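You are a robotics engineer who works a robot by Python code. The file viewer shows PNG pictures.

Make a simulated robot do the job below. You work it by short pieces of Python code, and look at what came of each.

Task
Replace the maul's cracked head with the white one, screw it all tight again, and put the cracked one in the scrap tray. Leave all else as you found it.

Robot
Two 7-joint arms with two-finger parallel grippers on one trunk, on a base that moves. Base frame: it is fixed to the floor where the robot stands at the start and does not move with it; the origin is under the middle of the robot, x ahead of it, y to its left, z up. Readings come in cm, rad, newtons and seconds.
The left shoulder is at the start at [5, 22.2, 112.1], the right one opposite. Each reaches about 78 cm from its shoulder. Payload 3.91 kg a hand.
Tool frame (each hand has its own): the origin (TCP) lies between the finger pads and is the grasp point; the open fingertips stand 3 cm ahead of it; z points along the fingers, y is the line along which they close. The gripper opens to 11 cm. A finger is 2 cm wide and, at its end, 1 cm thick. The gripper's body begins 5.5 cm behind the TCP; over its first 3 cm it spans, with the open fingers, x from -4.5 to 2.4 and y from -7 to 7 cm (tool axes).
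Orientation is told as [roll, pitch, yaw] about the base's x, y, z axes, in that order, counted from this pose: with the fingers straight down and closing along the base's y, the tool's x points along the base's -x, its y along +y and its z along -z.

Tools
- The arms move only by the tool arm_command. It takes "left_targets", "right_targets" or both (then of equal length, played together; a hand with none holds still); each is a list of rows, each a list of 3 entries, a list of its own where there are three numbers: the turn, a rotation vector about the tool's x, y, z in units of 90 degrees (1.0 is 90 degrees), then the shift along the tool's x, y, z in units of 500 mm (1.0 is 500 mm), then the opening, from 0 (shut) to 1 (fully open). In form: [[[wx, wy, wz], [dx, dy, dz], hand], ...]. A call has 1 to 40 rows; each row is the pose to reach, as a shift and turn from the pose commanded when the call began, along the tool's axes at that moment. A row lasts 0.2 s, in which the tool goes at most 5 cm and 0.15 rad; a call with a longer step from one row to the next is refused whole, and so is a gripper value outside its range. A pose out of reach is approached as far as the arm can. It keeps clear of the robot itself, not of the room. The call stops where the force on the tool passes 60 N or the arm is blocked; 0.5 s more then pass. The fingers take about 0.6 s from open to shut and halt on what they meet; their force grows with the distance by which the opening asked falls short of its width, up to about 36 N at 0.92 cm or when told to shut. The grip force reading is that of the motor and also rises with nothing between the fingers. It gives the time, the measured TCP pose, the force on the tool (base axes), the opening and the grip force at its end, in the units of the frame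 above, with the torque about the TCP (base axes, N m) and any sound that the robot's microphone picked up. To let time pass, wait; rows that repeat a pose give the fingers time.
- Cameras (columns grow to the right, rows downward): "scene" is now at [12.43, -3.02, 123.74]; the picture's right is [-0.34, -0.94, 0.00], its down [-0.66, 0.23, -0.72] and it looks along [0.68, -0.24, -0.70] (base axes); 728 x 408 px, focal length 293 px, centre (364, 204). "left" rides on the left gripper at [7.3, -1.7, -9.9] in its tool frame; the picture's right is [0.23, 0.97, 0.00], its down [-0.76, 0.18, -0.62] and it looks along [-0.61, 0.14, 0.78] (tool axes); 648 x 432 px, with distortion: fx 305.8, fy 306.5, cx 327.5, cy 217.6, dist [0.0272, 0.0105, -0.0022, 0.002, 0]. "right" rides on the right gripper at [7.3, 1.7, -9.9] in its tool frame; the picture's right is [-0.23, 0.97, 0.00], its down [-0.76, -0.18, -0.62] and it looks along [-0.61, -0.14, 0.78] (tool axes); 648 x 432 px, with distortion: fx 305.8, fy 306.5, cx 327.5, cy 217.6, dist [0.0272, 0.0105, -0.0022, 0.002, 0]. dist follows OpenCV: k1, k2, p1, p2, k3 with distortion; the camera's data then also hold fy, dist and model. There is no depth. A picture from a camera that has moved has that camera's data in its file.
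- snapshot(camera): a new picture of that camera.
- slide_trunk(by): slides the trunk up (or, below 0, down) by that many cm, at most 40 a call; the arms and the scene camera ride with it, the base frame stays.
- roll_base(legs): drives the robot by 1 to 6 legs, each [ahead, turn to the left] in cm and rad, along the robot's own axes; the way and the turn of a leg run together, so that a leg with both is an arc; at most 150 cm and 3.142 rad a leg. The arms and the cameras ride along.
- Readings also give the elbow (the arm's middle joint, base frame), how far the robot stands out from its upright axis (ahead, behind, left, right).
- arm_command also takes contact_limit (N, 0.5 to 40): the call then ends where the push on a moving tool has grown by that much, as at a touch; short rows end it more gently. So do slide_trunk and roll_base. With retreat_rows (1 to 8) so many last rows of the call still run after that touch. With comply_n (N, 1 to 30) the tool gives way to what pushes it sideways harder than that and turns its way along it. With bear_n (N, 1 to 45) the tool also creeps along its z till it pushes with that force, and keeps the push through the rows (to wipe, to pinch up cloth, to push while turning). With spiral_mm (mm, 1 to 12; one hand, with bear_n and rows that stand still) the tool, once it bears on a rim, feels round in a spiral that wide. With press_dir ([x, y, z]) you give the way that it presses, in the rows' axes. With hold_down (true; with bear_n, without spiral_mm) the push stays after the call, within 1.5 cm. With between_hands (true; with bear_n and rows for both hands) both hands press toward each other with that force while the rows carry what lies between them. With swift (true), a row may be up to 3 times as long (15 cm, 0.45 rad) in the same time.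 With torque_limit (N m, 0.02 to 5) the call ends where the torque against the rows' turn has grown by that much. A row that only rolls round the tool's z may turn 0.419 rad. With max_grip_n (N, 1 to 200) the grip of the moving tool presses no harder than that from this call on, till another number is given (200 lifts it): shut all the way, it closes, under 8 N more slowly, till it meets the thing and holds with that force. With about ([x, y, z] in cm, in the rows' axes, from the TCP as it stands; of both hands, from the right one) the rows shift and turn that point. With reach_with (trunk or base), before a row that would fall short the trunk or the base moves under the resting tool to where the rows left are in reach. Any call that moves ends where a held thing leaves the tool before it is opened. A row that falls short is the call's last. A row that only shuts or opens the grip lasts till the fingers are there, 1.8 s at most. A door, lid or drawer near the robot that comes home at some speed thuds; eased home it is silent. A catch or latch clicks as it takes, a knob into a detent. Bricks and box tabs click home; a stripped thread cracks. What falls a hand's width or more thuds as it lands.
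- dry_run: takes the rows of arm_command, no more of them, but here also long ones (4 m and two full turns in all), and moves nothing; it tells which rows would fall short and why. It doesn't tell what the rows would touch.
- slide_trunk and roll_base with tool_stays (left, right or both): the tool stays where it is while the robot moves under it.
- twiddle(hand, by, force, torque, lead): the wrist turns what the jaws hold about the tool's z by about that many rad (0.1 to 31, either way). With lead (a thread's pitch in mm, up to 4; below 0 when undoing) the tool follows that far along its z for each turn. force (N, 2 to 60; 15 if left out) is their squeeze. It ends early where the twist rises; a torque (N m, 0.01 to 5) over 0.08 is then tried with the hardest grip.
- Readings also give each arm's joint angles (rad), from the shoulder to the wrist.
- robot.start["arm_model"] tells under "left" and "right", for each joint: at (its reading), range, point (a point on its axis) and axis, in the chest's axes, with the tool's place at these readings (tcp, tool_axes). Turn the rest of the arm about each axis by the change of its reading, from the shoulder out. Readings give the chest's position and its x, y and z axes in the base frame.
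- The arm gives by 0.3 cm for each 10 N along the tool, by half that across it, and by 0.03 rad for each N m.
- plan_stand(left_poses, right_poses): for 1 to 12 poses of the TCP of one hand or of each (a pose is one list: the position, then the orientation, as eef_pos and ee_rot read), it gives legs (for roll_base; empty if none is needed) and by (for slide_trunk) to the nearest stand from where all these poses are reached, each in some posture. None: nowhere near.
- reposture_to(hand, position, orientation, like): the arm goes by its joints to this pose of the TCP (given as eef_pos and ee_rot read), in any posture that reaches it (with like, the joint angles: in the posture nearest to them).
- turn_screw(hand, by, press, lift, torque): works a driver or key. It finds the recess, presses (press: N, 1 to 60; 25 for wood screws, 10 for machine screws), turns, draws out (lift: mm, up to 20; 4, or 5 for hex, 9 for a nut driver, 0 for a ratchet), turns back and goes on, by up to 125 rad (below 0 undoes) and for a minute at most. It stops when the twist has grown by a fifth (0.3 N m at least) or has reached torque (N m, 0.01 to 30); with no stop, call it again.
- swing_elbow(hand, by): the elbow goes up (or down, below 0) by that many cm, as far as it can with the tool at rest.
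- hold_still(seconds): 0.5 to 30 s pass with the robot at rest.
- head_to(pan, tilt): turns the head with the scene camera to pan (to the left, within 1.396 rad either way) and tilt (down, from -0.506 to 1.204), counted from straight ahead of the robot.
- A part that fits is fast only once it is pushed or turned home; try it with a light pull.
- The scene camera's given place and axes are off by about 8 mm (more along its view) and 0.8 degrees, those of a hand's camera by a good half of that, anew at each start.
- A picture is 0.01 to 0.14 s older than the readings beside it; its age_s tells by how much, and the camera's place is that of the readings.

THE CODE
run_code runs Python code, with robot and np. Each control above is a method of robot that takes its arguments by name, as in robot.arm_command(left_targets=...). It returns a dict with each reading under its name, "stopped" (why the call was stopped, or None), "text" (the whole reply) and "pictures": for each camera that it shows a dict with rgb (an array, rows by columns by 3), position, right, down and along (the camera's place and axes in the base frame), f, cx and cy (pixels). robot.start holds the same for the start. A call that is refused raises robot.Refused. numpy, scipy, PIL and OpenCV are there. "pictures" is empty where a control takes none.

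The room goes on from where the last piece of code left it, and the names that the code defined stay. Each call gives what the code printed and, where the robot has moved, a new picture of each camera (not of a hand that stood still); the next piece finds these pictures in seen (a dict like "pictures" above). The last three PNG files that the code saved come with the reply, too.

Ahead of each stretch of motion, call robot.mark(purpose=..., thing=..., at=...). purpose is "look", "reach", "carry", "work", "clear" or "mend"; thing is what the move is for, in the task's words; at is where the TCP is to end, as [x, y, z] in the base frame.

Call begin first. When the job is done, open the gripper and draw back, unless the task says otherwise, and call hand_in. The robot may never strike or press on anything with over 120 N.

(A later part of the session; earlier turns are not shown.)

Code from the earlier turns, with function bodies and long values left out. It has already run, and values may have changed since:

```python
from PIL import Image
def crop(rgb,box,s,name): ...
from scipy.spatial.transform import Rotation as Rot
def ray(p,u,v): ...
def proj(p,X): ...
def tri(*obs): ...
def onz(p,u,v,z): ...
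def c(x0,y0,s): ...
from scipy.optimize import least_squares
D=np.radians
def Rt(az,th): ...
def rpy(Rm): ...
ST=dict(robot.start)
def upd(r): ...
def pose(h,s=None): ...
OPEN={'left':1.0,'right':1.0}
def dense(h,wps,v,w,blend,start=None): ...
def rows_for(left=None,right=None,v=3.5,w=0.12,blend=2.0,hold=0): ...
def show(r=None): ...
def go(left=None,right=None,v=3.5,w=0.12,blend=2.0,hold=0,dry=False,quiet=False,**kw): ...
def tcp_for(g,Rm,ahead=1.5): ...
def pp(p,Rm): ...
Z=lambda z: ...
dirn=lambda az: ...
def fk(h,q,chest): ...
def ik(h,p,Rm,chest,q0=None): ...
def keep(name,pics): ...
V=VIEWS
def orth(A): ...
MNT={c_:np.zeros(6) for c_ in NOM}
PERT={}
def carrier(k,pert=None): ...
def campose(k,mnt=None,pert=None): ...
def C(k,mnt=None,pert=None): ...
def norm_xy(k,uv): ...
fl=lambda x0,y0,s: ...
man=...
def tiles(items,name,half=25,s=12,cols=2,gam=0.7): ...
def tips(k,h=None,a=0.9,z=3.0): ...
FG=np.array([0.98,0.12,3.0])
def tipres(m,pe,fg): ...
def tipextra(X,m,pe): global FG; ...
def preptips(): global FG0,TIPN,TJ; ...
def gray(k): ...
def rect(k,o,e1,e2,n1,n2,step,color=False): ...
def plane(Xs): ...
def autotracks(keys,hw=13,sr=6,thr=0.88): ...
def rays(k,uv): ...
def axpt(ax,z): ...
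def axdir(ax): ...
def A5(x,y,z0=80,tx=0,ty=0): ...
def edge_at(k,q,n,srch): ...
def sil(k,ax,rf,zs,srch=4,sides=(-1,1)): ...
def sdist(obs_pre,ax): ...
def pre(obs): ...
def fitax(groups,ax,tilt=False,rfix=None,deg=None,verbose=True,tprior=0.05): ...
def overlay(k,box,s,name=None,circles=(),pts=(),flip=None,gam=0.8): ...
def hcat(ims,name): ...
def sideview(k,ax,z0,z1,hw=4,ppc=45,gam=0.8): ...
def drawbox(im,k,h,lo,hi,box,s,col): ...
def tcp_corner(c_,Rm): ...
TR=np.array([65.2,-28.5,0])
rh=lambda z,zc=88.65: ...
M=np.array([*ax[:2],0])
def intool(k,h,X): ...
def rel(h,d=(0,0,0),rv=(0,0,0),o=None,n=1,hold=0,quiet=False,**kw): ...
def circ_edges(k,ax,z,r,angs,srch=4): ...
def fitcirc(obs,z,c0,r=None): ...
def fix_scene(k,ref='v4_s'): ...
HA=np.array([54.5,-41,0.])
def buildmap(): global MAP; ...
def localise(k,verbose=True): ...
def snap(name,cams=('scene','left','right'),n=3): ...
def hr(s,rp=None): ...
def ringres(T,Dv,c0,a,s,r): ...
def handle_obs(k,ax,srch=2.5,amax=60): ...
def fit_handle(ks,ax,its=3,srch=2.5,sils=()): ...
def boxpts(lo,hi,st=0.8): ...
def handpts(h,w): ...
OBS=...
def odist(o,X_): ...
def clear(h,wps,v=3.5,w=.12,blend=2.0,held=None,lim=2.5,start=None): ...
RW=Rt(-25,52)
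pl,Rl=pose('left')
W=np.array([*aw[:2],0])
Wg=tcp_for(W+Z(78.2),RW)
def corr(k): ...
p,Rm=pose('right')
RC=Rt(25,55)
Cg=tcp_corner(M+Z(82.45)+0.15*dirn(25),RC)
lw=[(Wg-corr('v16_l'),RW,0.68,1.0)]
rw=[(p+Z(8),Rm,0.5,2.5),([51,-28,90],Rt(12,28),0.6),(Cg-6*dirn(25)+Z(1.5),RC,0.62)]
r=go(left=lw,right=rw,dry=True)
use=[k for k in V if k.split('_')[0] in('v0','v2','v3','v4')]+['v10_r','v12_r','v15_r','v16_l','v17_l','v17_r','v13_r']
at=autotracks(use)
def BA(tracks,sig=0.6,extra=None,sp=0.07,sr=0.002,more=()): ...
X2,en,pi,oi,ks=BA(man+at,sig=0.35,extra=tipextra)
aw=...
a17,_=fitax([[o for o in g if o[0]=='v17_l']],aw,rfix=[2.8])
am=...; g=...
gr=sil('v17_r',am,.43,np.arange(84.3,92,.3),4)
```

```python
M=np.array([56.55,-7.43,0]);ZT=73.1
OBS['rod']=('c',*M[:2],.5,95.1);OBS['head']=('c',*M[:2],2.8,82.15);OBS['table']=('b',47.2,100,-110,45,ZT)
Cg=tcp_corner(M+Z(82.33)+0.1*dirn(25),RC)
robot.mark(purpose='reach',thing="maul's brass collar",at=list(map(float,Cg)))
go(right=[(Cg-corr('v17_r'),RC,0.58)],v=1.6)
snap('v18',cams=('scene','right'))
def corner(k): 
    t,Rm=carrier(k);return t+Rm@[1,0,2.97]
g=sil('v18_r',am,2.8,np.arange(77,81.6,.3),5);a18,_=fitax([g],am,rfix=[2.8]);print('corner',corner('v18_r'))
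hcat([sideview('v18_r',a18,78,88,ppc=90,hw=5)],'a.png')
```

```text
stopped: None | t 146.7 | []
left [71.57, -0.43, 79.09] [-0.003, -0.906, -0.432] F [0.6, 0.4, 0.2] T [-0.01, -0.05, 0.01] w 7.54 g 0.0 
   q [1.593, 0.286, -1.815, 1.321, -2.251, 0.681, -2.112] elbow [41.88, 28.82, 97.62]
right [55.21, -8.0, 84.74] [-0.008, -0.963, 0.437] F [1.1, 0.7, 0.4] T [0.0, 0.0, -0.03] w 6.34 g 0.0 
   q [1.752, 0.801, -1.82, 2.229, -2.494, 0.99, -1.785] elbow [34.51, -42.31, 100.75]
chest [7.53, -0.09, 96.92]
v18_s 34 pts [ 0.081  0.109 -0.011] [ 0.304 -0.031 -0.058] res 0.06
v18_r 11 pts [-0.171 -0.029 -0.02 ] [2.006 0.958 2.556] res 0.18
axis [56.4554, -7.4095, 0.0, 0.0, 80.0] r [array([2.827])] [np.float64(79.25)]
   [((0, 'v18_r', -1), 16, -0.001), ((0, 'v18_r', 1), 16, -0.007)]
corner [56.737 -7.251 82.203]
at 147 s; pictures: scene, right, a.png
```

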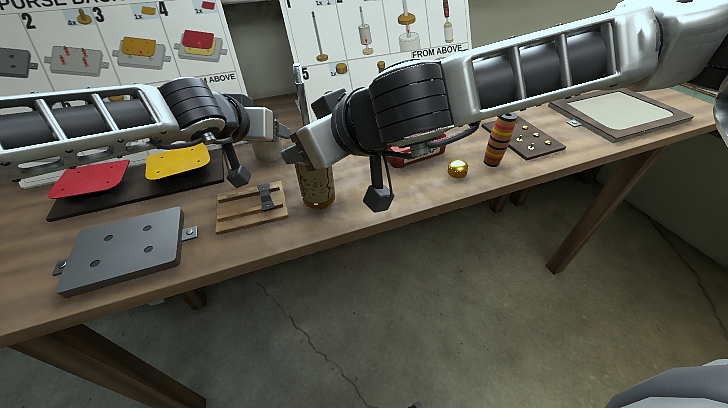

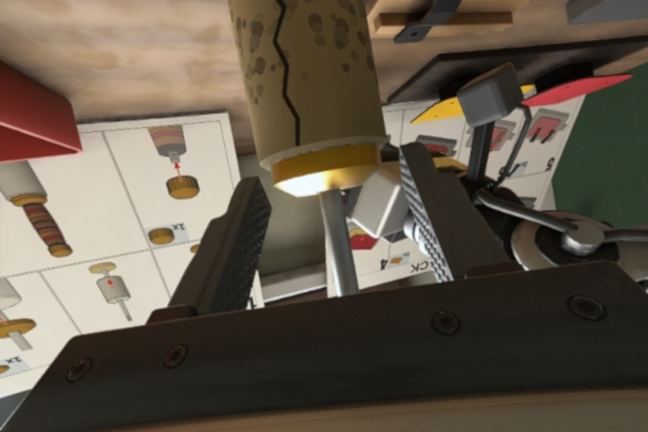

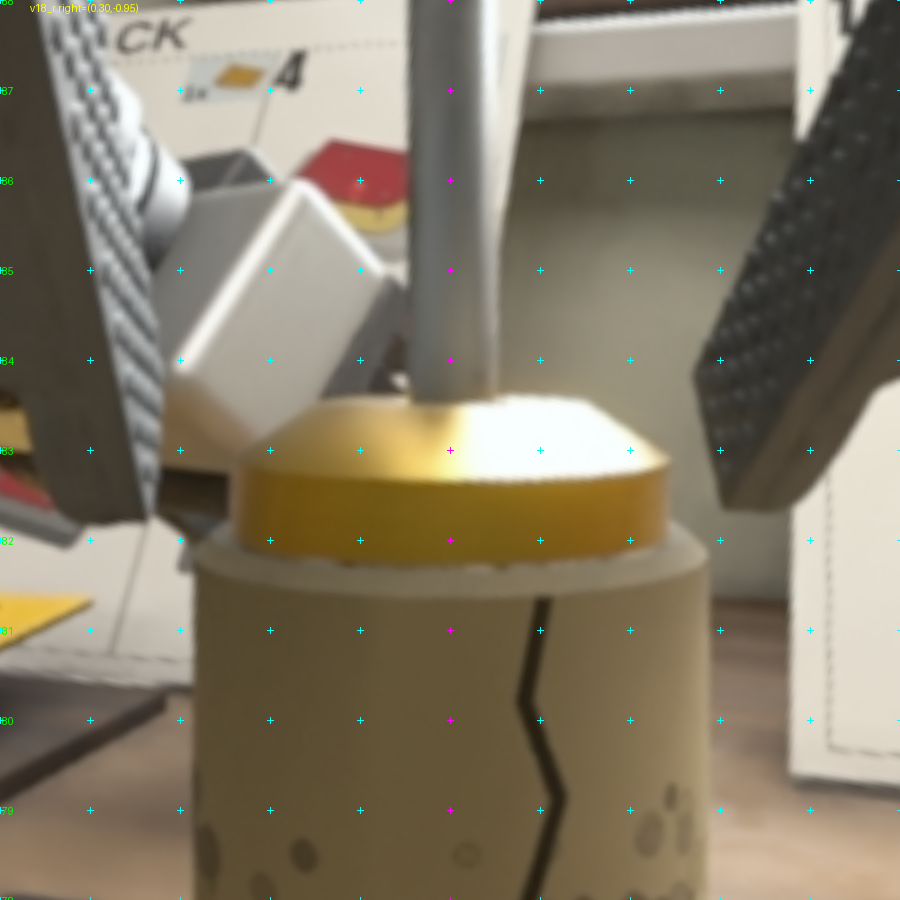

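```python
robot.mark(purpose='reach',thing="maul's brass collar",at=list(map(float,Cg)))
rel('right',d=-0.1*dirn(25)+Z(0.03),o=0.0)
snap('v19',cams=('scene','right'))
CO=np.array([54.5,-20,0.])
if 4.5<ST['right_width']<4.95:
    p,Rm=pose('right');COLLAR_GRIP=(p,Rm)
    robot.mark(purpose='carry',thing="maul's brass collar",at=list(map(float,tcp_corner(CO+Z(ZT+.15),RC))))
    go(right=[(p+Z(14.2),Rm,0)],v=1.2)
    snap('v20',cams=('scene','right'))
    hcat([sideview('v19_r',a18,78,88,ppc=70,hw=4),sideview('v20_r',a18,90,100,ppc=70,hw=4),sideview('v20_s',a18,90,100,ppc=70,hw=4)],'a.png')
```

```text
stopped: None | t 147.8 | []
left [71.57, -0.44, 79.09] [-0.004, -0.906, -0.432] F [-0.5, 0.8, 0.4] T [-0.01, 0.03, 0.02] w 7.54 g 0.1 
   q [1.593, 0.288, -1.815, 1.321, -2.251, 0.681, -2.112] elbow [41.88, 28.82, 97.62]
right [55.06, -8.27, 84.74] [0.001, -0.967, 0.44] F [-1.5, 0.5, 0.7] T [-0.03, -0.01, 0.02] w 4.7 g 35.8 
   q [1.752, 0.813, -1.82, 2.232, -2.496, 0.976, -1.792] elbow [33.82, -42.47, 100.37]
chest [7.52, -0.09, 96.92]
v19_s 33 pts [ 0.083  0.111 -0.009] [ 0.226  0.02  -0.039] res 0.07
v19_r 11 pts [-0.046  0.079  0.039] [ 1.948 -0.454  1.024] res 0.12
stopped: None | t 151.0 | []
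left [71.57, -0.44, 79.08] [-0.004, -0.906, -0.432] F [-0.2, 0.1, -0.6] T [0.03, -0.02, 0.01] w 7.54 g 0.0 
   q [1.592, 0.286, -1.815, 1.321, -2.255, 0.679, -2.11] elbow [41.88, 28.82, 97.62]
right [54.94, -8.26, 99.07] [-0.001, -0.967, 0.44] F [-0.6, -0.2, -2.3] T [-0.03, 0.04, 0.04] w 4.7 g 35.7 
   q [2.073, 0.805, -1.656, 2.129, -1.948, 1.054, -2.053] elbow [31.83, -42.33, 107.52]
chest [7.64, 0.0, 97.08]
v20_s 36 pts [-0.016  0.017 -0.079] [0.137 0.06  0.051] res 0.09
v20_r 8 pts [-0.028  0.082 -0.045] [0.554 1.116 1.711] res 0.06
at 151 s; pictures: scene, right, a.png
```

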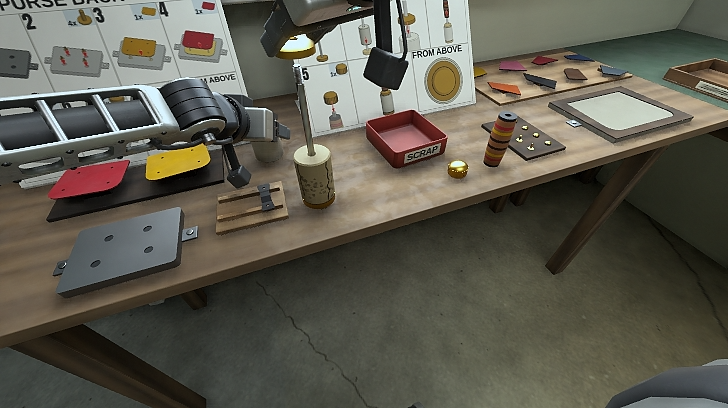

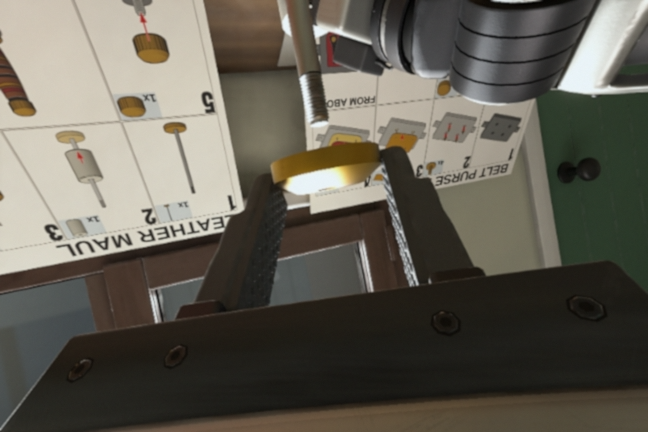

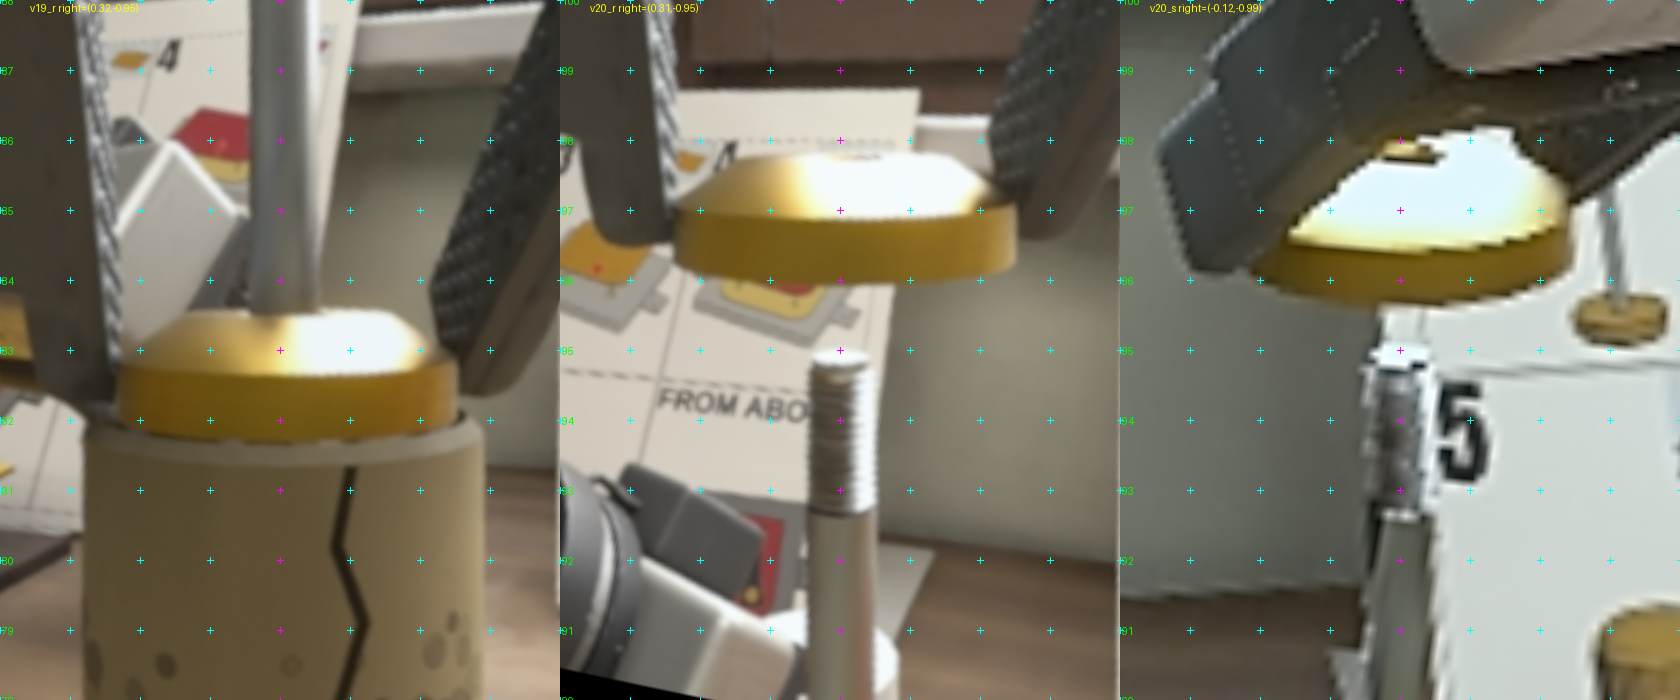

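```python
p,Rm=pose('right');RC2=Rot.from_euler('z',D(-5)).as_matrix()@Rm
Cp=tcp_corner(CO+Z(ZT+.2),RC2)
def cylpts(c0,a,r,l):
    a=np.array(a,float);u=np.cross(a,[0,1,0]);u/=np.linalg.norm(u);v=np.cross(a,u);th=np.linspace(0,6.28,24)
    return np.vstack([c0+s*a+rr*(np.cos(th)[:,None]*u+np.sin(th)[:,None]*v) for s in np.linspace(0,l,6) for rr in(r,r*.6,r*.25)])
held=cylpts(np.array([1,0,2.9])-0.2*Rm[2],Rm[2],2.4,.8)
rw=[(p+[-1,-6,0.2],RC2,0,2.2),(Cp+Z(16),RC2,0),(Cp+Z(5),RC2,0),(Cp+Z(0.8),RC2,0,2)]
clear('right',rw,held=held);r=go(right=rw,dry=True)
if 'every row' in r['text']:
    robot.mark(purpose='carry',thing="maul's brass collar",at=list(map(float,Cp)))
    go(right=rw)
    rel('right',d=(0,0,-1.3),n=8,contact_limit=3)
    snap('v21',cams=('scene','right'));print(corner('v21_r'))
    hcat([sideview('v21_r',A5(*CO[:2]),70,78,ppc=90,hw=5)],'a.png')
```

```text
right clearances {('finger', 'rod'): 1.7, ('finger', 'table'): 1.0, ('held', 'rod'): 1.3, ('held', 'table'): 0.8}
13 rows every row is in reach
stopped: None | t 153.9 | []
left [71.57, -0.45, 79.09] [-0.004, -0.906, -0.432] F [-0.6, 0.2, -0.3] T [-0.03, 0.02, -0.01] w 7.54 g 0.0 
   q [1.593, 0.286, -1.815, 1.321, -2.251, 0.681, -2.112] elbow [41.88, 28.82, 97.62]
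right [52.83, -20.5, 76.48] [0.005, -0.963, 0.349] F [0.6, -0.2, -1.5] T [-0.05, 0.03, 0.0] w 4.7 g 35.5 
   q [1.562, 1.23, -1.957, 2.3, -2.824, 0.744, -1.813] elbow [24.3, -49.8, 95.9]
chest [7.65, 0.05, 96.97]
stopped: stopped in row 8 (right hand): the force on the tool changed by as much as was asked; the commanded pose now lies on the row's line, as far along as the tool got | t 156.1 | []
left [71.56, -0.44, 79.09] [-0.004, -0.906, -0.432] F [1.3, 0.7, 0.1] T [0.02, 0.0, -0.04] w 7.54 g 0.0 
   q [1.593, 0.288, -1.815, 1.321, -2.251, 0.681, -2.112] elbow [41.88, 28.82, 97.62]
right [52.86, -20.53, 75.59] [0.001, -0.97, 0.353] F [-0.1, -0.2, 0.1] T [-0.03, -0.06, -0.04] w 4.7 g 35.7 
   q [1.398, 1.239, -1.81, 2.286, -2.847, 0.747, -1.852] elbow [23.88, -49.78, 94.5]
chest [7.63, 0.05, 96.95]
v21_s 31 pts [-0.022 -0.014 -0.058] [ 0.004  0.125 -0.166] res 0.07
v21_r 6 pts [ 0.007 -0.047 -0.039] [1.61  0.898 0.91 ] res 0.15
[ 54.632 -19.917  73.047]
at 156 s; pictures: scene, right, a.png
```

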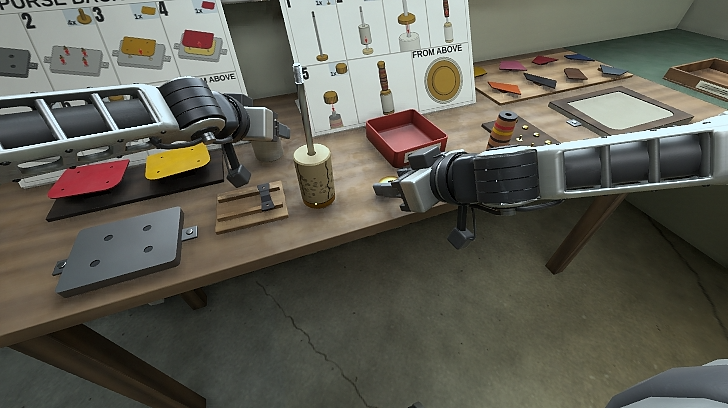

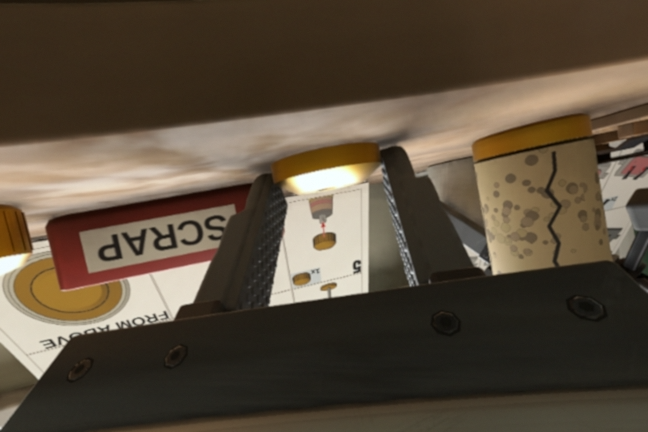

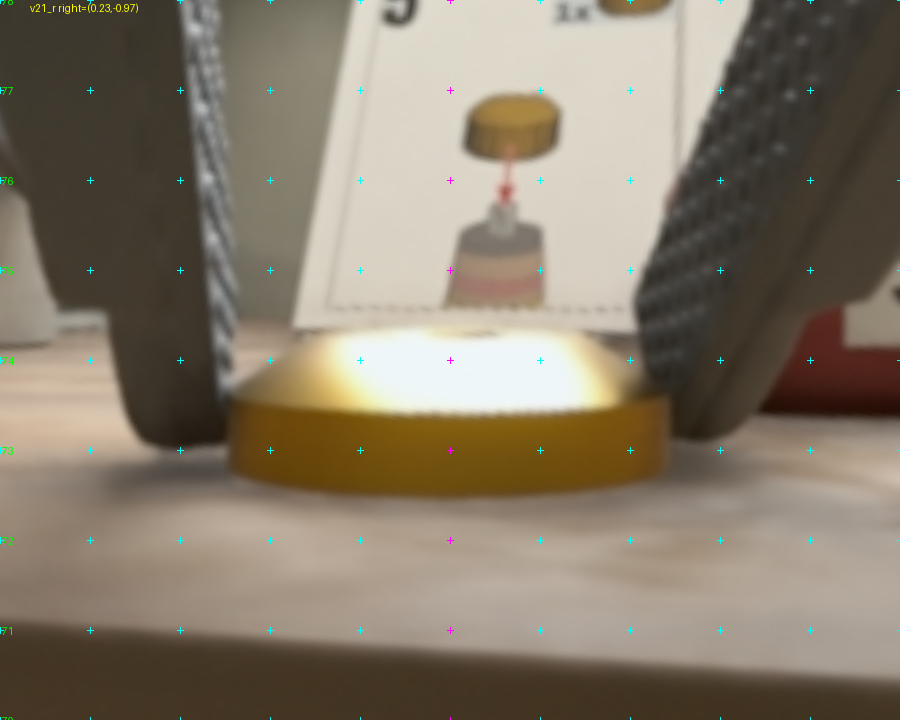

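```python
COLLAR_AT=pose('right');p,Rm=pose('right')
OBS['collar']=('c',54.5,-20,2.4,74.4)
RK=Rt(25,54);Kg=tcp_for(M+Z(80.0),RK)
rw=[(p+Z(3)-3.5*dirn(20),Rm,0.64,2.2),(Kg-8*dirn(25)+[0,-1,0],RK,0.72,2.8),(Kg-5*dirn(25),RK,0.72,2.2),(Kg,RK,0.68,1.8)]
OPEN['right']=0.56;clear('right',rw);r=go(right=rw,dry=True);OPEN['right']=0.
if 'every row' in r['text']:
    robot.mark(purpose='clear',thing="maul's brass collar",at=list(map(float,rw[0][0])))
    rel('right',o=0.56,quiet=True)
    snap('v22',cams=('right',))
```

```text
right clearances {('finger', 'head'): 1.0, ('finger', 'table'): -0.0, ('finger', 'trayN'): 2.2, ('finger', 'trayL'): 2.2, ('finger', 'collar'): 0.7}
12 rows every row is in reach
v22_r 6 pts [-0.004 -0.044 -0.032] [1.802 0.704 0.791] res 0.13
at 156 s; pictures: scene, right
```

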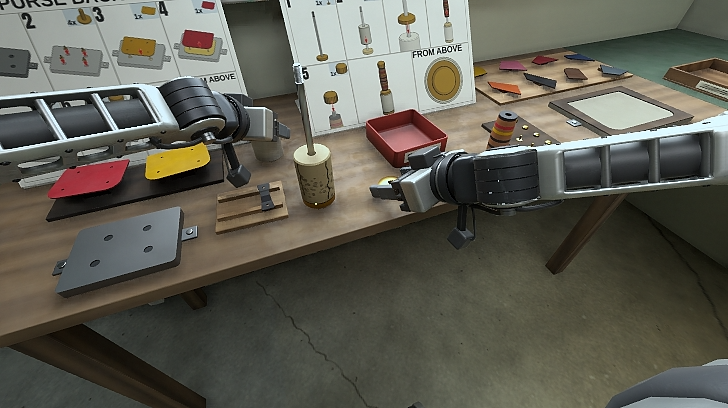

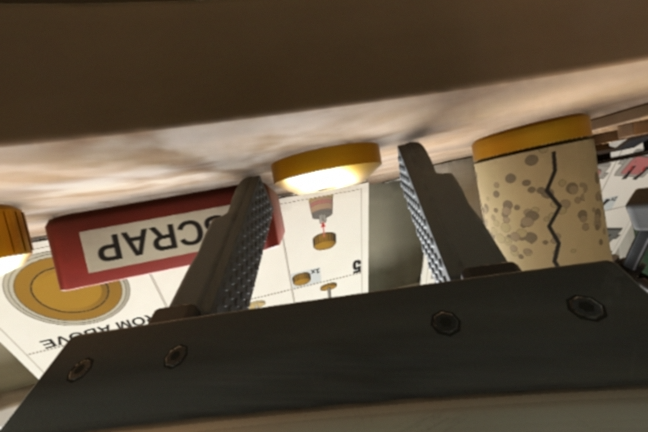

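```python
robot.mark(purpose='reach',thing="cracked head",at=list(map(float,Kg)))
go(right=rw)
snap('v23',cams=('scene','right'))
a23=A5(*M[:2])
for it in range(2):
    g=sil('v23_r',a23,2.8,np.arange(75,81.6,.3),8 if it==0 else 3);a23,_=fitax([g],a23,rfix=[2.8])
print('in tool',intool('v23_r','right',axpt(a23,80)))
for k in('v20_s','v21_s','v16_s'):
    g=sil(k,A5(*M[:2]),2.8,np.arange(74,81.6,.3),2);s_=sdist(pre(g),A5(*M[:2]));sg=np.array([o[1] for o in g]);print(k,np.median(s_[sg>0]),np.median(s_[sg<0]))
```

```text
stopped: None | t 159.1 | []
left [71.6, -0.5, 79.06] [-0.004, -0.906, -0.432] F [0.3, -0.6, 0.8] T [0.03, -0.01, 0.0] w 7.54 g 0.1 
   q [1.602, 0.288, -1.813, 1.325, -2.243, 0.684, -2.117] elbow [41.89, 28.69, 97.01]
right [55.6, -8.12, 80.89] [-0.004, -0.94, 0.433] F [0.0, -0.9, 0.6] T [0.01, -0.03, 0.02] w 7.48 g 0.1 
   q [1.58, 0.796, -1.745, 2.19, -2.571, 1.007, -1.833] elbow [34.62, -42.02, 96.26]
chest [7.63, 0.04, 96.6]
v23_s 30 pts [-0.042 -0.015 -0.038] [ 0.249  0.071 -0.056] res 0.08
v23_r 8 pts [-0.11   0.095 -0.013] [ 1.129 -0.249  1.824] res 0.15
axis [56.5416, -7.4317, 0.0, 0.0, 80.0] r [array([2.802])] [np.float64(78.09)]
   [((0, 'v23_r', -1), 21, -0.002), ((0, 'v23_r', 1), 22, 0.001)]
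axis [56.5471, -7.4292, 0.0, 0.0, 80.0] r [array([2.798])] [np.float64(78.09)]
   [((0, 'v23_r', -1), 21, -0.003), ((0, 'v23_r', 1), 22, 0.001)]
in tool [-0.004  0.1    1.494]
v20_s 2.7980163203332262 2.7909397253732093
v21_s 2.7942903733650772 2.7901147841660103
v16_s 2.7898286175498126 2.7892060960178044
at 159 s; pictures: scene, right
```

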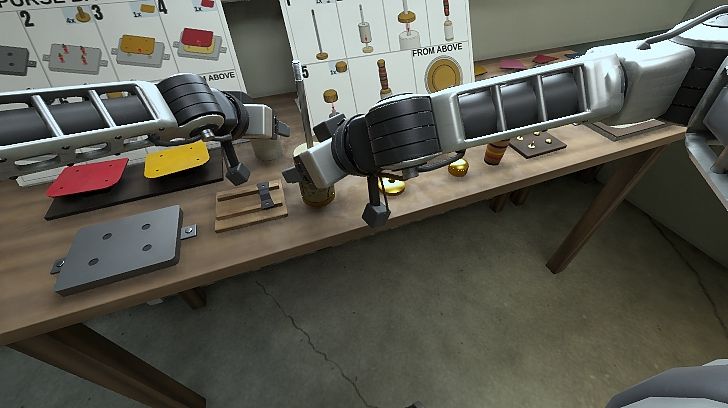

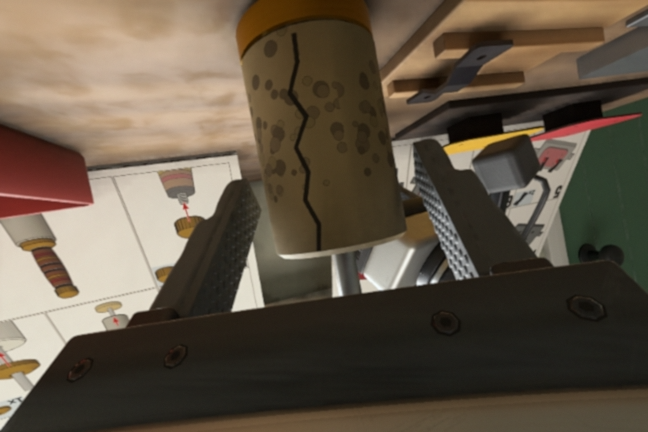

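```python
robot.mark(purpose='reach',thing="cracked head",at=list(map(float,Kg)))
rel('right',d=0.09*pose('right')[1][:,1],o=0.0)
p,Rm=pose('right');CRACK_GRIP=(p,Rm)
robot.mark(purpose='carry',thing="cracked head",at=list(map(float,tcp_for(TR+Z(79.2),RK))))
go(right=[(p+Z(3),Rm,0)],v=0.8)
snap('v24',cams=('scene','right'))
hcat([sideview('v24_s',A5(*M[:2]),70,98,ppc=36,hw=4),sideview('v23_s',A5(*M[:2]),70,98,ppc=36,hw=4)],'a.png')
```

```text
stopped: None | t 160.1 | []
left [71.54, -0.52, 79.11] [-0.004, -0.906, -0.432] F [0.2, -0.5, 0.4] T [0.02, 0.04, 0.01] w 7.54 g 0.0 
   q [1.6, 0.288, -1.813, 1.325, -2.243, 0.684, -2.115] elbow [41.89, 28.69, 97.01]
right [55.47, -7.93, 80.92] [-0.004, -0.94, 0.434] F [1.8, 0.4, 0.5] T [0.0, 0.0, -0.01] w 5.51 g 35.8 
   q [1.576, 0.794, -1.745, 2.192, -2.574, 1.011, -1.831] elbow [34.62, -42.02, 96.26]
chest [7.66, 0.04, 96.6]
stopped: None | t 161.7 | []
left [71.54, -0.53, 79.12] [-0.004, -0.906, -0.432] F [0.0, 0.6, -0.5] T [0.02, 0.0, -0.02] w 7.54 g 0.1 
   q [1.6, 0.288, -1.813, 1.325, -2.243, 0.684, -2.115] elbow [41.89, 28.69, 97.01]
right [55.52, -7.84, 83.9] [-0.004, -0.938, 0.433] F [-1.0, -0.6, -2.0] T [0.0, 0.03, -0.02] w 5.51 g 36.0 
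   q [1.648, 0.798, -1.707, 2.203, -2.463, 1.037, -1.873] elbow [34.65, -42.38, 98.11]
chest [7.66, 0.04, 96.6]
v24_s 27 pts [-0.04  -0.013 -0.039] [ 0.246  0.02  -0.055] res 0.06
v24_r 10 pts [-0.008 -0.149  0.018] [1.329 1.233 3.301] res 0.20
at 162 s; pictures: scene, right, a.png
```

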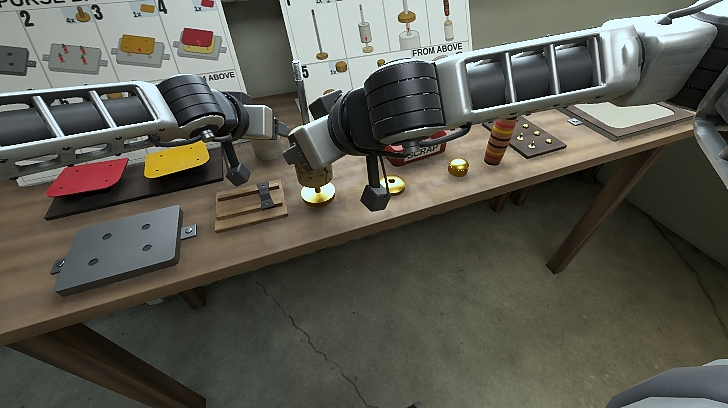

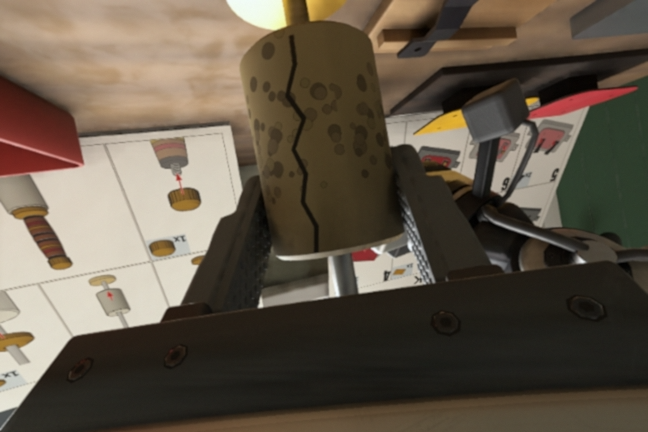

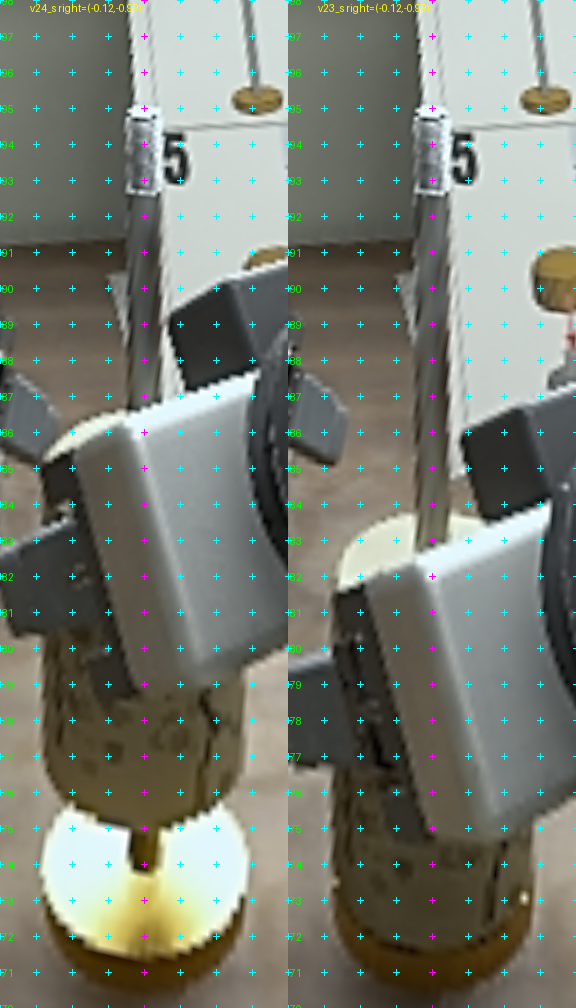

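```python
p,Rm=pose('right')
go(right=[(p+Z(19.6),Rm,0)],v=1.3,blend=2.5)
snap('v25',cams=('scene','right'))
hcat([sideview('v25_s',A5(*M[:2]),70,102,ppc=32,hw=4),sideview('v25_r',A5(*M[:2]),88,106,ppc=55,hw=4)],'a.png')
ims=[rect(k,np.array([75,-18,77.3]),np.array([0,-1,0]),np.array([-1,0,0]),440,400,0.05,True) for k in('v4_s','v2_r','v15_r')]
Image.fromarray(np.hstack(ims).astype(np.uint8)).save('b.png')
```

```text
stopped: None | t 165.6 | []
left [71.55, -0.53, 79.08] [-0.004, -0.906, -0.432] F [0.2, -0.7, -0.7] T [0.02, 0.03, 0.0] w 7.54 g 0.0 
   q [1.599, 0.288, -1.815, 1.323, -2.246, 0.682, -2.115] elbow [41.89, 28.69, 97.01]
right [55.38, -7.94, 103.56] [-0.004, -0.938, 0.433] F [-0.3, -0.7, -1.6] T [-0.01, 0.04, 0.0] w 5.51 g 35.9 
   q [2.033, 0.745, -1.457, 1.998, -1.813, 1.213, -2.189] elbow [33.31, -40.82, 106.99]
chest [7.59, 0.05, 96.6]
v25_s 35 pts [ 0.024 -0.03   0.029] [ 0.164 -0.146 -0.09 ] res 0.06
v25_r 12 pts [-0.065  0.018 -0.01 ] [-0.365  1.409  0.863] res 0.07
at 166 s; pictures: scene, right, a.png, b.png
```

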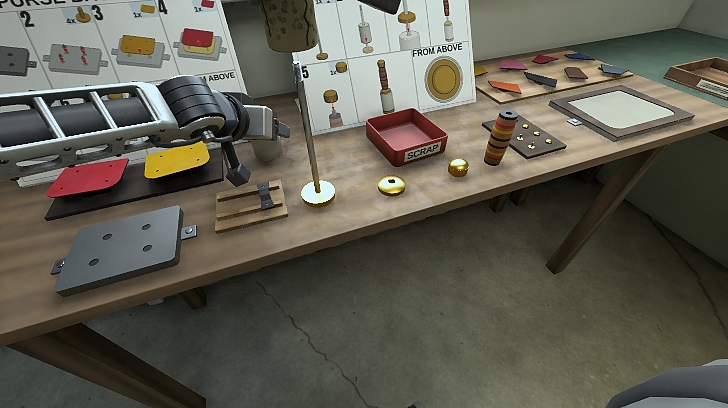

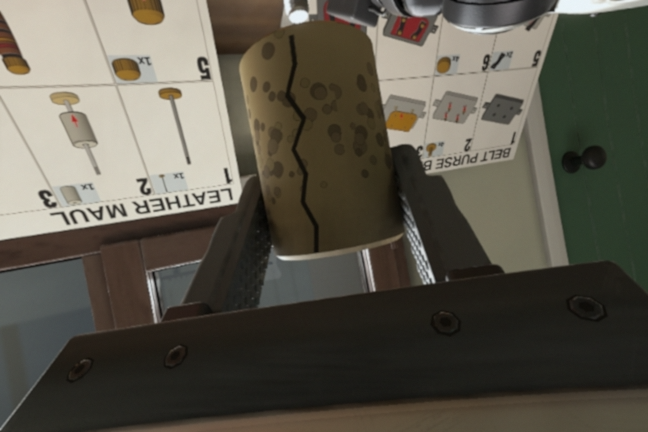

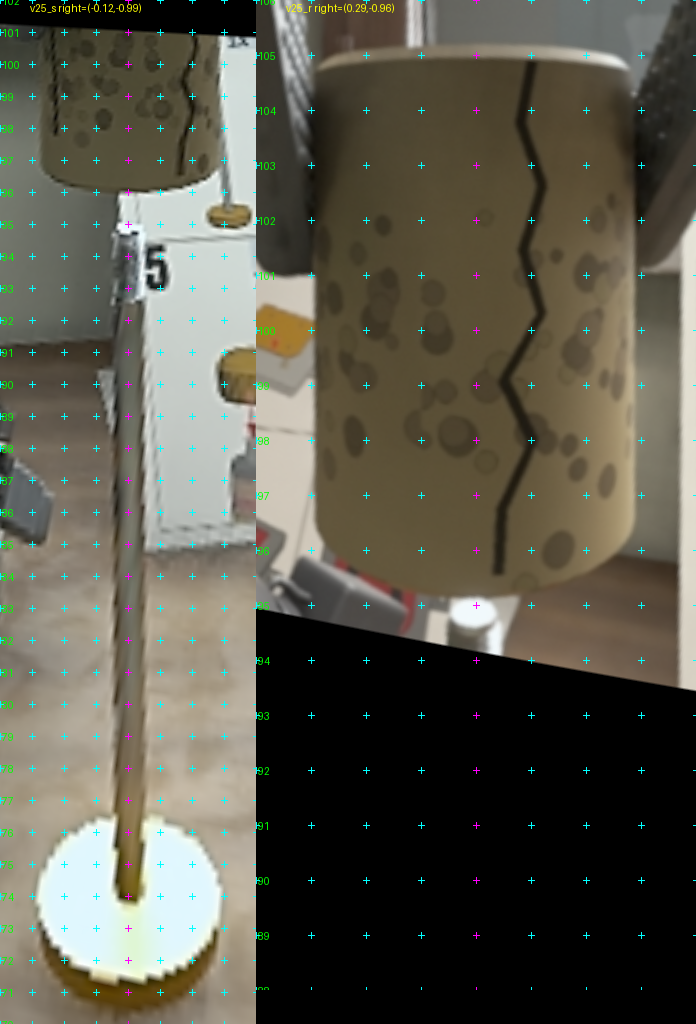

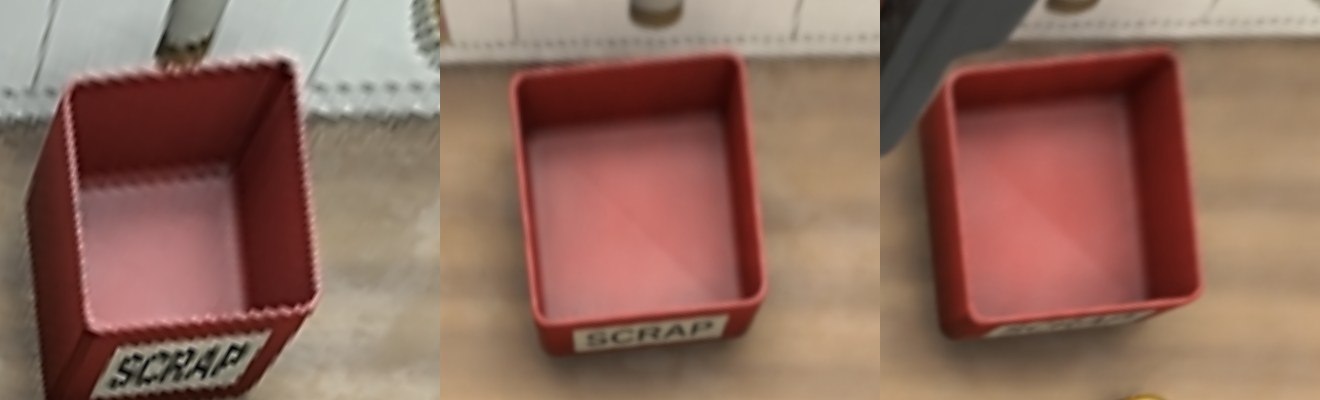

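```python
robot.mark(purpose='reach',thing="white head",at=list(map(float,Wg)))
rel('left',o=0.0)
snap('v26',cams=('left',))
aw=A5(72.67,-1.03,77)
for it in range(2):
    g=sil('v26_l',aw,2.8,np.arange(73.6,76.4,.15),4);aw,_=fitax([g],aw,rfix=[2.8])
tl,Rl_=carrier('v26_l');WB=(axpt(aw,73.0)-tl)@Rl_;WA=Rl_[2].copy();print('white bottom in tool',WB,WA)
TR=np.array([65.8,-27.9,0])
p,Rm=pose('right');RK2=Rot.from_euler('z',D(-17)).as_matrix()@Rm;Tp=tcp_for(TR+Z(79.1),RK2)
rw=[(p+[1,-6,0.3],None,0,2.2),(Tp+Z(17),RK2,0),(Tp+Z(6),RK2,0),(Tp+Z(0.9),RK2,0,2)]
pl,Rl=pose('left');Lo=M+Z(96.8)-Rl@WB
lw=[(pl+Z(6),Rl,0,2.2),(pl+Z(23)+[-2,1,0],Rl,0,3),(Lo+[6,3,0.8],Rl,0,3),(Lo,Rl,0,2)]
del OBS['white'];OBS['head']=('c',*M[:2],2.8,74.15)
for n,v in dict(trayN=('b',59,60.2,-34.3,-22.7,77.2),trayF=('b',71.2,72.4,-33.3,-21.5,77.2),trayL=('b',59,71.5,-22.6,-21.6,77.2),trayR=('b',60,72.4,-34.2,-33.2,77.2)).items(): OBS[n]=v
clear('left',lw,held=cylpts(WB,WA,2.8,8));clear('right',rw,held=cylpts(np.array([0,0,1.5])-5.85*Rm[2],Rm[2],2.8,8))
r=go(left=lw,right=rw,dry=True)
```

```text
stopped: None | t 166.6 | []
left [71.56, -0.53, 79.08] [-0.004, -0.906, -0.432] F [-0.2, 0.8, -0.2] T [-0.01, -0.01, -0.01] w 5.41 g 36.4 
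   q [1.599, 0.288, -1.815, 1.323, -2.246, 0.682, -2.115] elbow [41.89, 28.69, 97.01]
right [55.39, -7.94, 103.53] [-0.005, -0.938, 0.434] F [0.1, 1.0, -2.1] T [-0.01, 0.03, 0.0] w 5.51 g 36.2 
   q [2.033, 0.745, -1.459, 2.0, -1.815, 1.213, -2.189] elbow [33.05, -41.03, 107.5]
chest [7.59, 0.05, 96.6]
v26_l 8 pts [ 0.015 -0.028  0.004] [0.435 0.535 3.538] res 0.18
axis [72.6719, -1.0574, 0.0, 0.0, 77.0] r [array([2.777])] [np.float64(74.95)]
   [((0, 'v26_l', -1), 19, 0.003), ((0, 'v26_l', 1), 19, 0.004)]
axis [72.672, -1.0573, 0.0, 0.0, 77.0] r [array([2.803])] [np.float64(74.95)]
   [((0, 'v26_l', -1), 19, 0.002), ((0, 'v26_l', 1), 19, 0.004)]
white bottom in tool [4.042 0.019 4.704] [-0.787 -0.002 -0.617]
left clearances {('held', 'rod'): 1.7, ('held', 'table'): -0.1}
right clearances {('finger', 'trayL'): 1.8, ('finger', 'trayR'): 1.9, ('held', 'rod'): 1.7, ('held', 'table'): 1.0}
17 rows every row is in reach
at 167 s; pictures: scene, left
```

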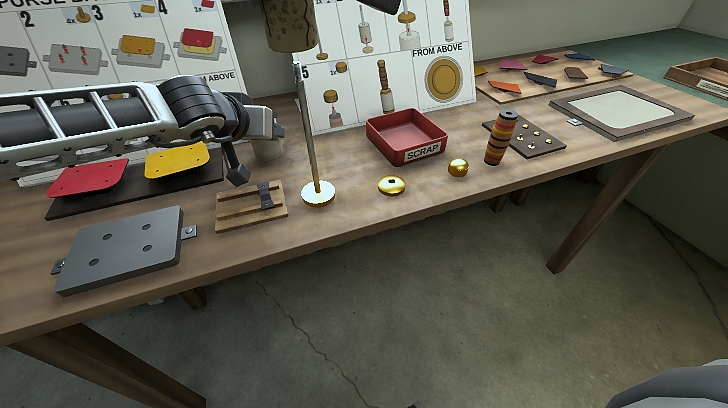

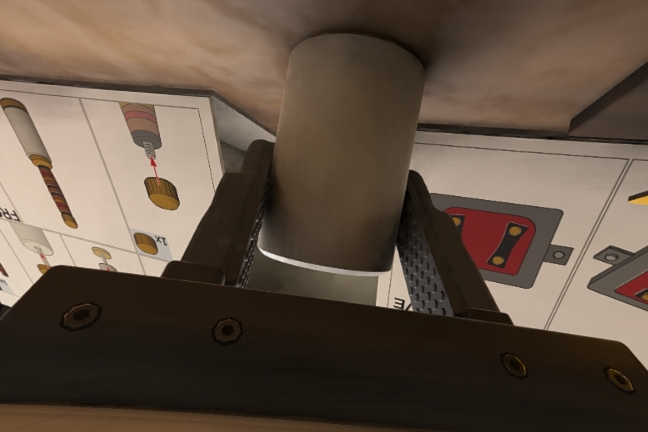

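```python
robot.mark(purpose='carry',thing="cracked head (to the scrap tray)",at=list(map(float,Tp)))
go(left=lw,right=rw)
rel('right',d=(0,0,-1.5),n=9,contact_limit=3)
snap('v27')
hcat([sideview('v27_s',A5(*M[:2]),86,102,ppc=55,hw=4),sideview('v27_l',A5(*M[:2]),90,106,ppc=55,hw=4)],'a.png')
```

```text
stopped: None | t 170.4 | []
left [55.59, -6.97, 102.86] [-0.004, -0.905, -0.432] F [0.0, 0.0, -1.8] T [0.0, 0.01, 0.02] w 5.41 g 36.2 
   q [2.142, 0.258, -1.593, 1.717, -1.822, 1.18, -1.957] elbow [37.31, 27.86, 112.58]
right [64.78, -27.98, 80.74] [0.0, -0.933, 0.136] F [0.5, 0.1, -1.6] T [0.01, 0.03, 0.06] w 5.51 g 36.4 
   q [1.546, 1.119, -1.691, 1.866, -2.37, 0.754, -2.149] elbow [27.16, -47.9, 95.97]
chest [7.65, 0.04, 96.64]
stopped: stopped in row 7 (right hand): the force on the tool changed by as much as was asked; the commanded pose now lies on the row's line, as far along as the tool got | t 172.2 | []
left [55.57, -6.98, 102.89] [-0.005, -0.905, -0.432] F [-1.1, 0.1, -1.9] T [-0.01, 0.04, -0.01] w 5.41 g 36.0 
   q [2.142, 0.257, -1.593, 1.717, -1.822, 1.18, -1.957] elbow [37.31, 27.86, 112.58]
right [64.68, -27.96, 80.06] [-0.002, -0.938, 0.139] F [0.9, 0.0, 0.4] T [0.01, -0.08, -0.03] w 5.51 g 36.6 
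   q [1.527, 1.115, -1.691, 1.866, -2.398, 0.745, -2.131] elbow [27.62, -47.99, 95.83]
chest [7.63, 0.04, 96.63]
v27_s 52 pts [-0.034 -0.018 -0.049] [0.225 0.102 0.039] res 0.05
v27_l 19 pts [-0.049  0.1    0.045] [-0.421 -0.209  2.029] res 0.08
v27_r 4 pts [ 0.047 -0.097  0.012] [ 1.411  0.002 -0.911] res 0.13
at 172 s; pictures: scene, right, left, a.png
```

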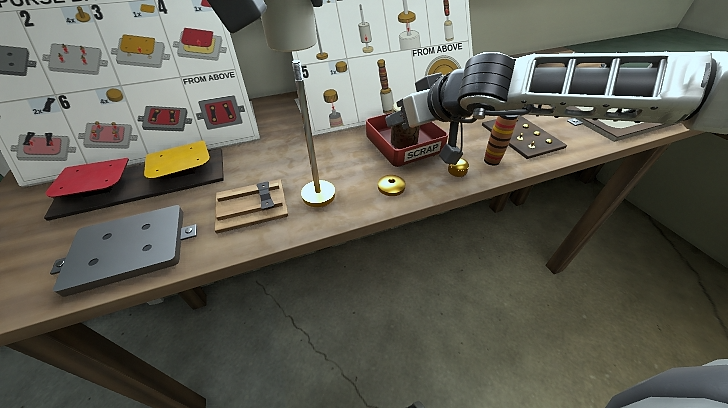

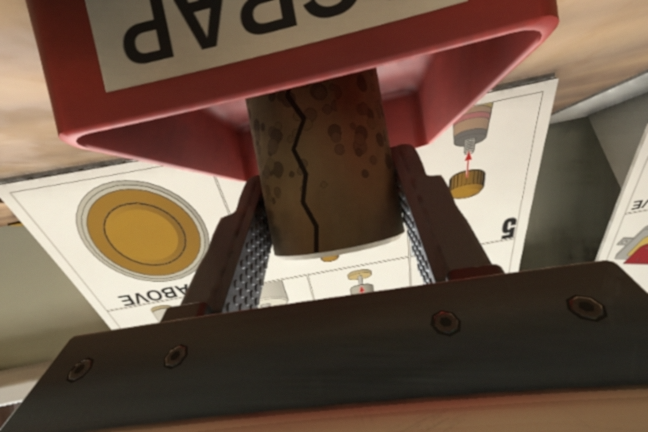

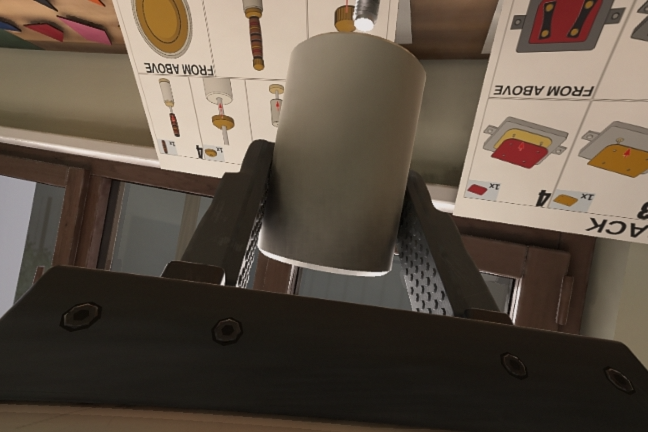

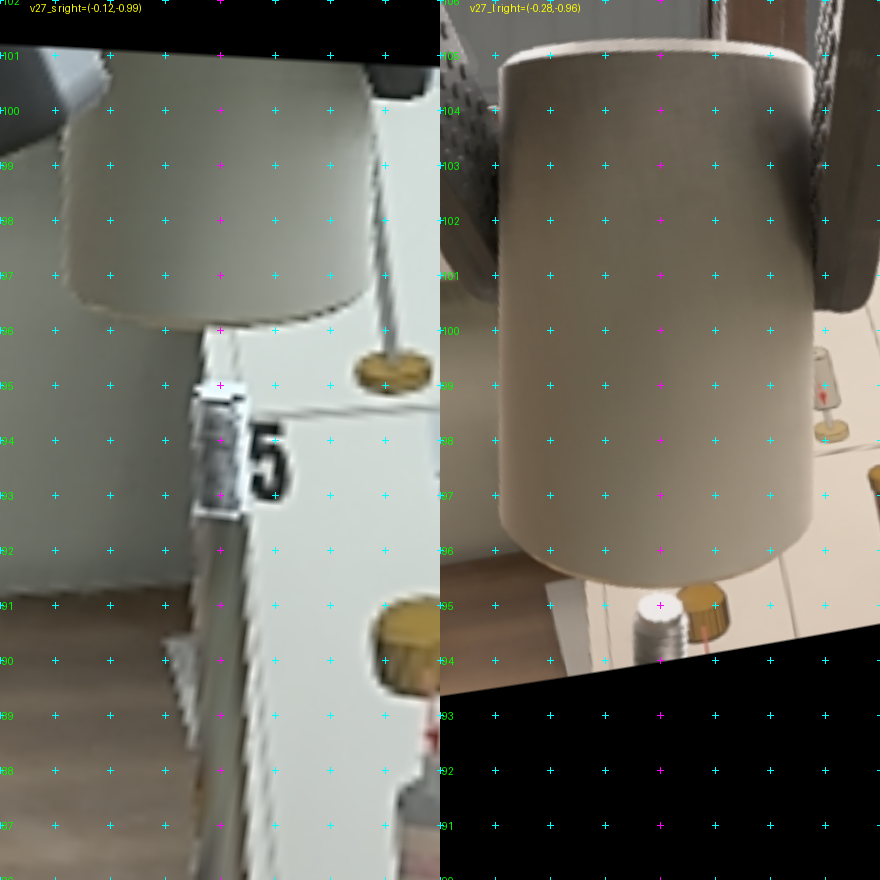

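```python
OBS['cracked']=('c',65.85,-27.8,2.8,81.4)
p,Rm=pose('right');Rv=Rt(32,54)
rw=[(p+Z(5.5)-3.5*dirn(8),Rm,0.66,2.2),([56.5,-22,94.5],Rv,0.58)]
OPEN['right']=0.66;clear('right',rw);r=go(right=rw,dry=True);OPEN['right']=0.
if 'every row' in r['text']:
    robot.mark(purpose='clear',thing="cracked head",at=[56.5,-22,94.5])
    rel('right',o=0.66,quiet=True)
    go(right=rw)
    snap('v28',n=5)
    hcat([sideview(k,A5(*M[:2]),88,102,ppc=65,hw=4) for k in('v28_r','v28_l')],'a.png')
```

```text
right clearances {('finger', 'trayL'): 0.5, ('finger', 'trayR'): 0.9, ('finger', 'cracked'): 0.9}
9 rows every row is in reach
stopped: None | t 175.2 | []
left [55.57, -6.99, 102.9] [-0.005, -0.905, -0.432] F [0.5, 0.3, -1.9] T [0.0, 0.04, 0.0] w 5.41 g 35.8 
   q [2.142, 0.257, -1.593, 1.717, -1.822, 1.18, -1.957] elbow [37.3, 27.73, 112.32]
right [56.57, -21.98, 94.51] [-0.001, -0.945, 0.56] F [0.0, 1.1, 0.1] T [0.03, 0.04, 0.0] w 6.3 g 0.0 
   q [1.798, 1.255, -1.501, 2.079, -1.672, 0.881, -2.772] elbow [23.35, -50.13, 99.28]
chest [7.63, 0.04, 96.64]
v28_s 45 pts [-0.022 -0.018 -0.061] [0.133 0.114 0.041] res 0.06
v28_l 19 pts [-0.048  0.102  0.049] [-0.381 -0.253  2.005] res 0.07
v28_r 27 pts [-0.172 -0.081  0.044] [1.653 0.368 0.881] res 0.11
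at 175 s; pictures: scene, right, a.png
```

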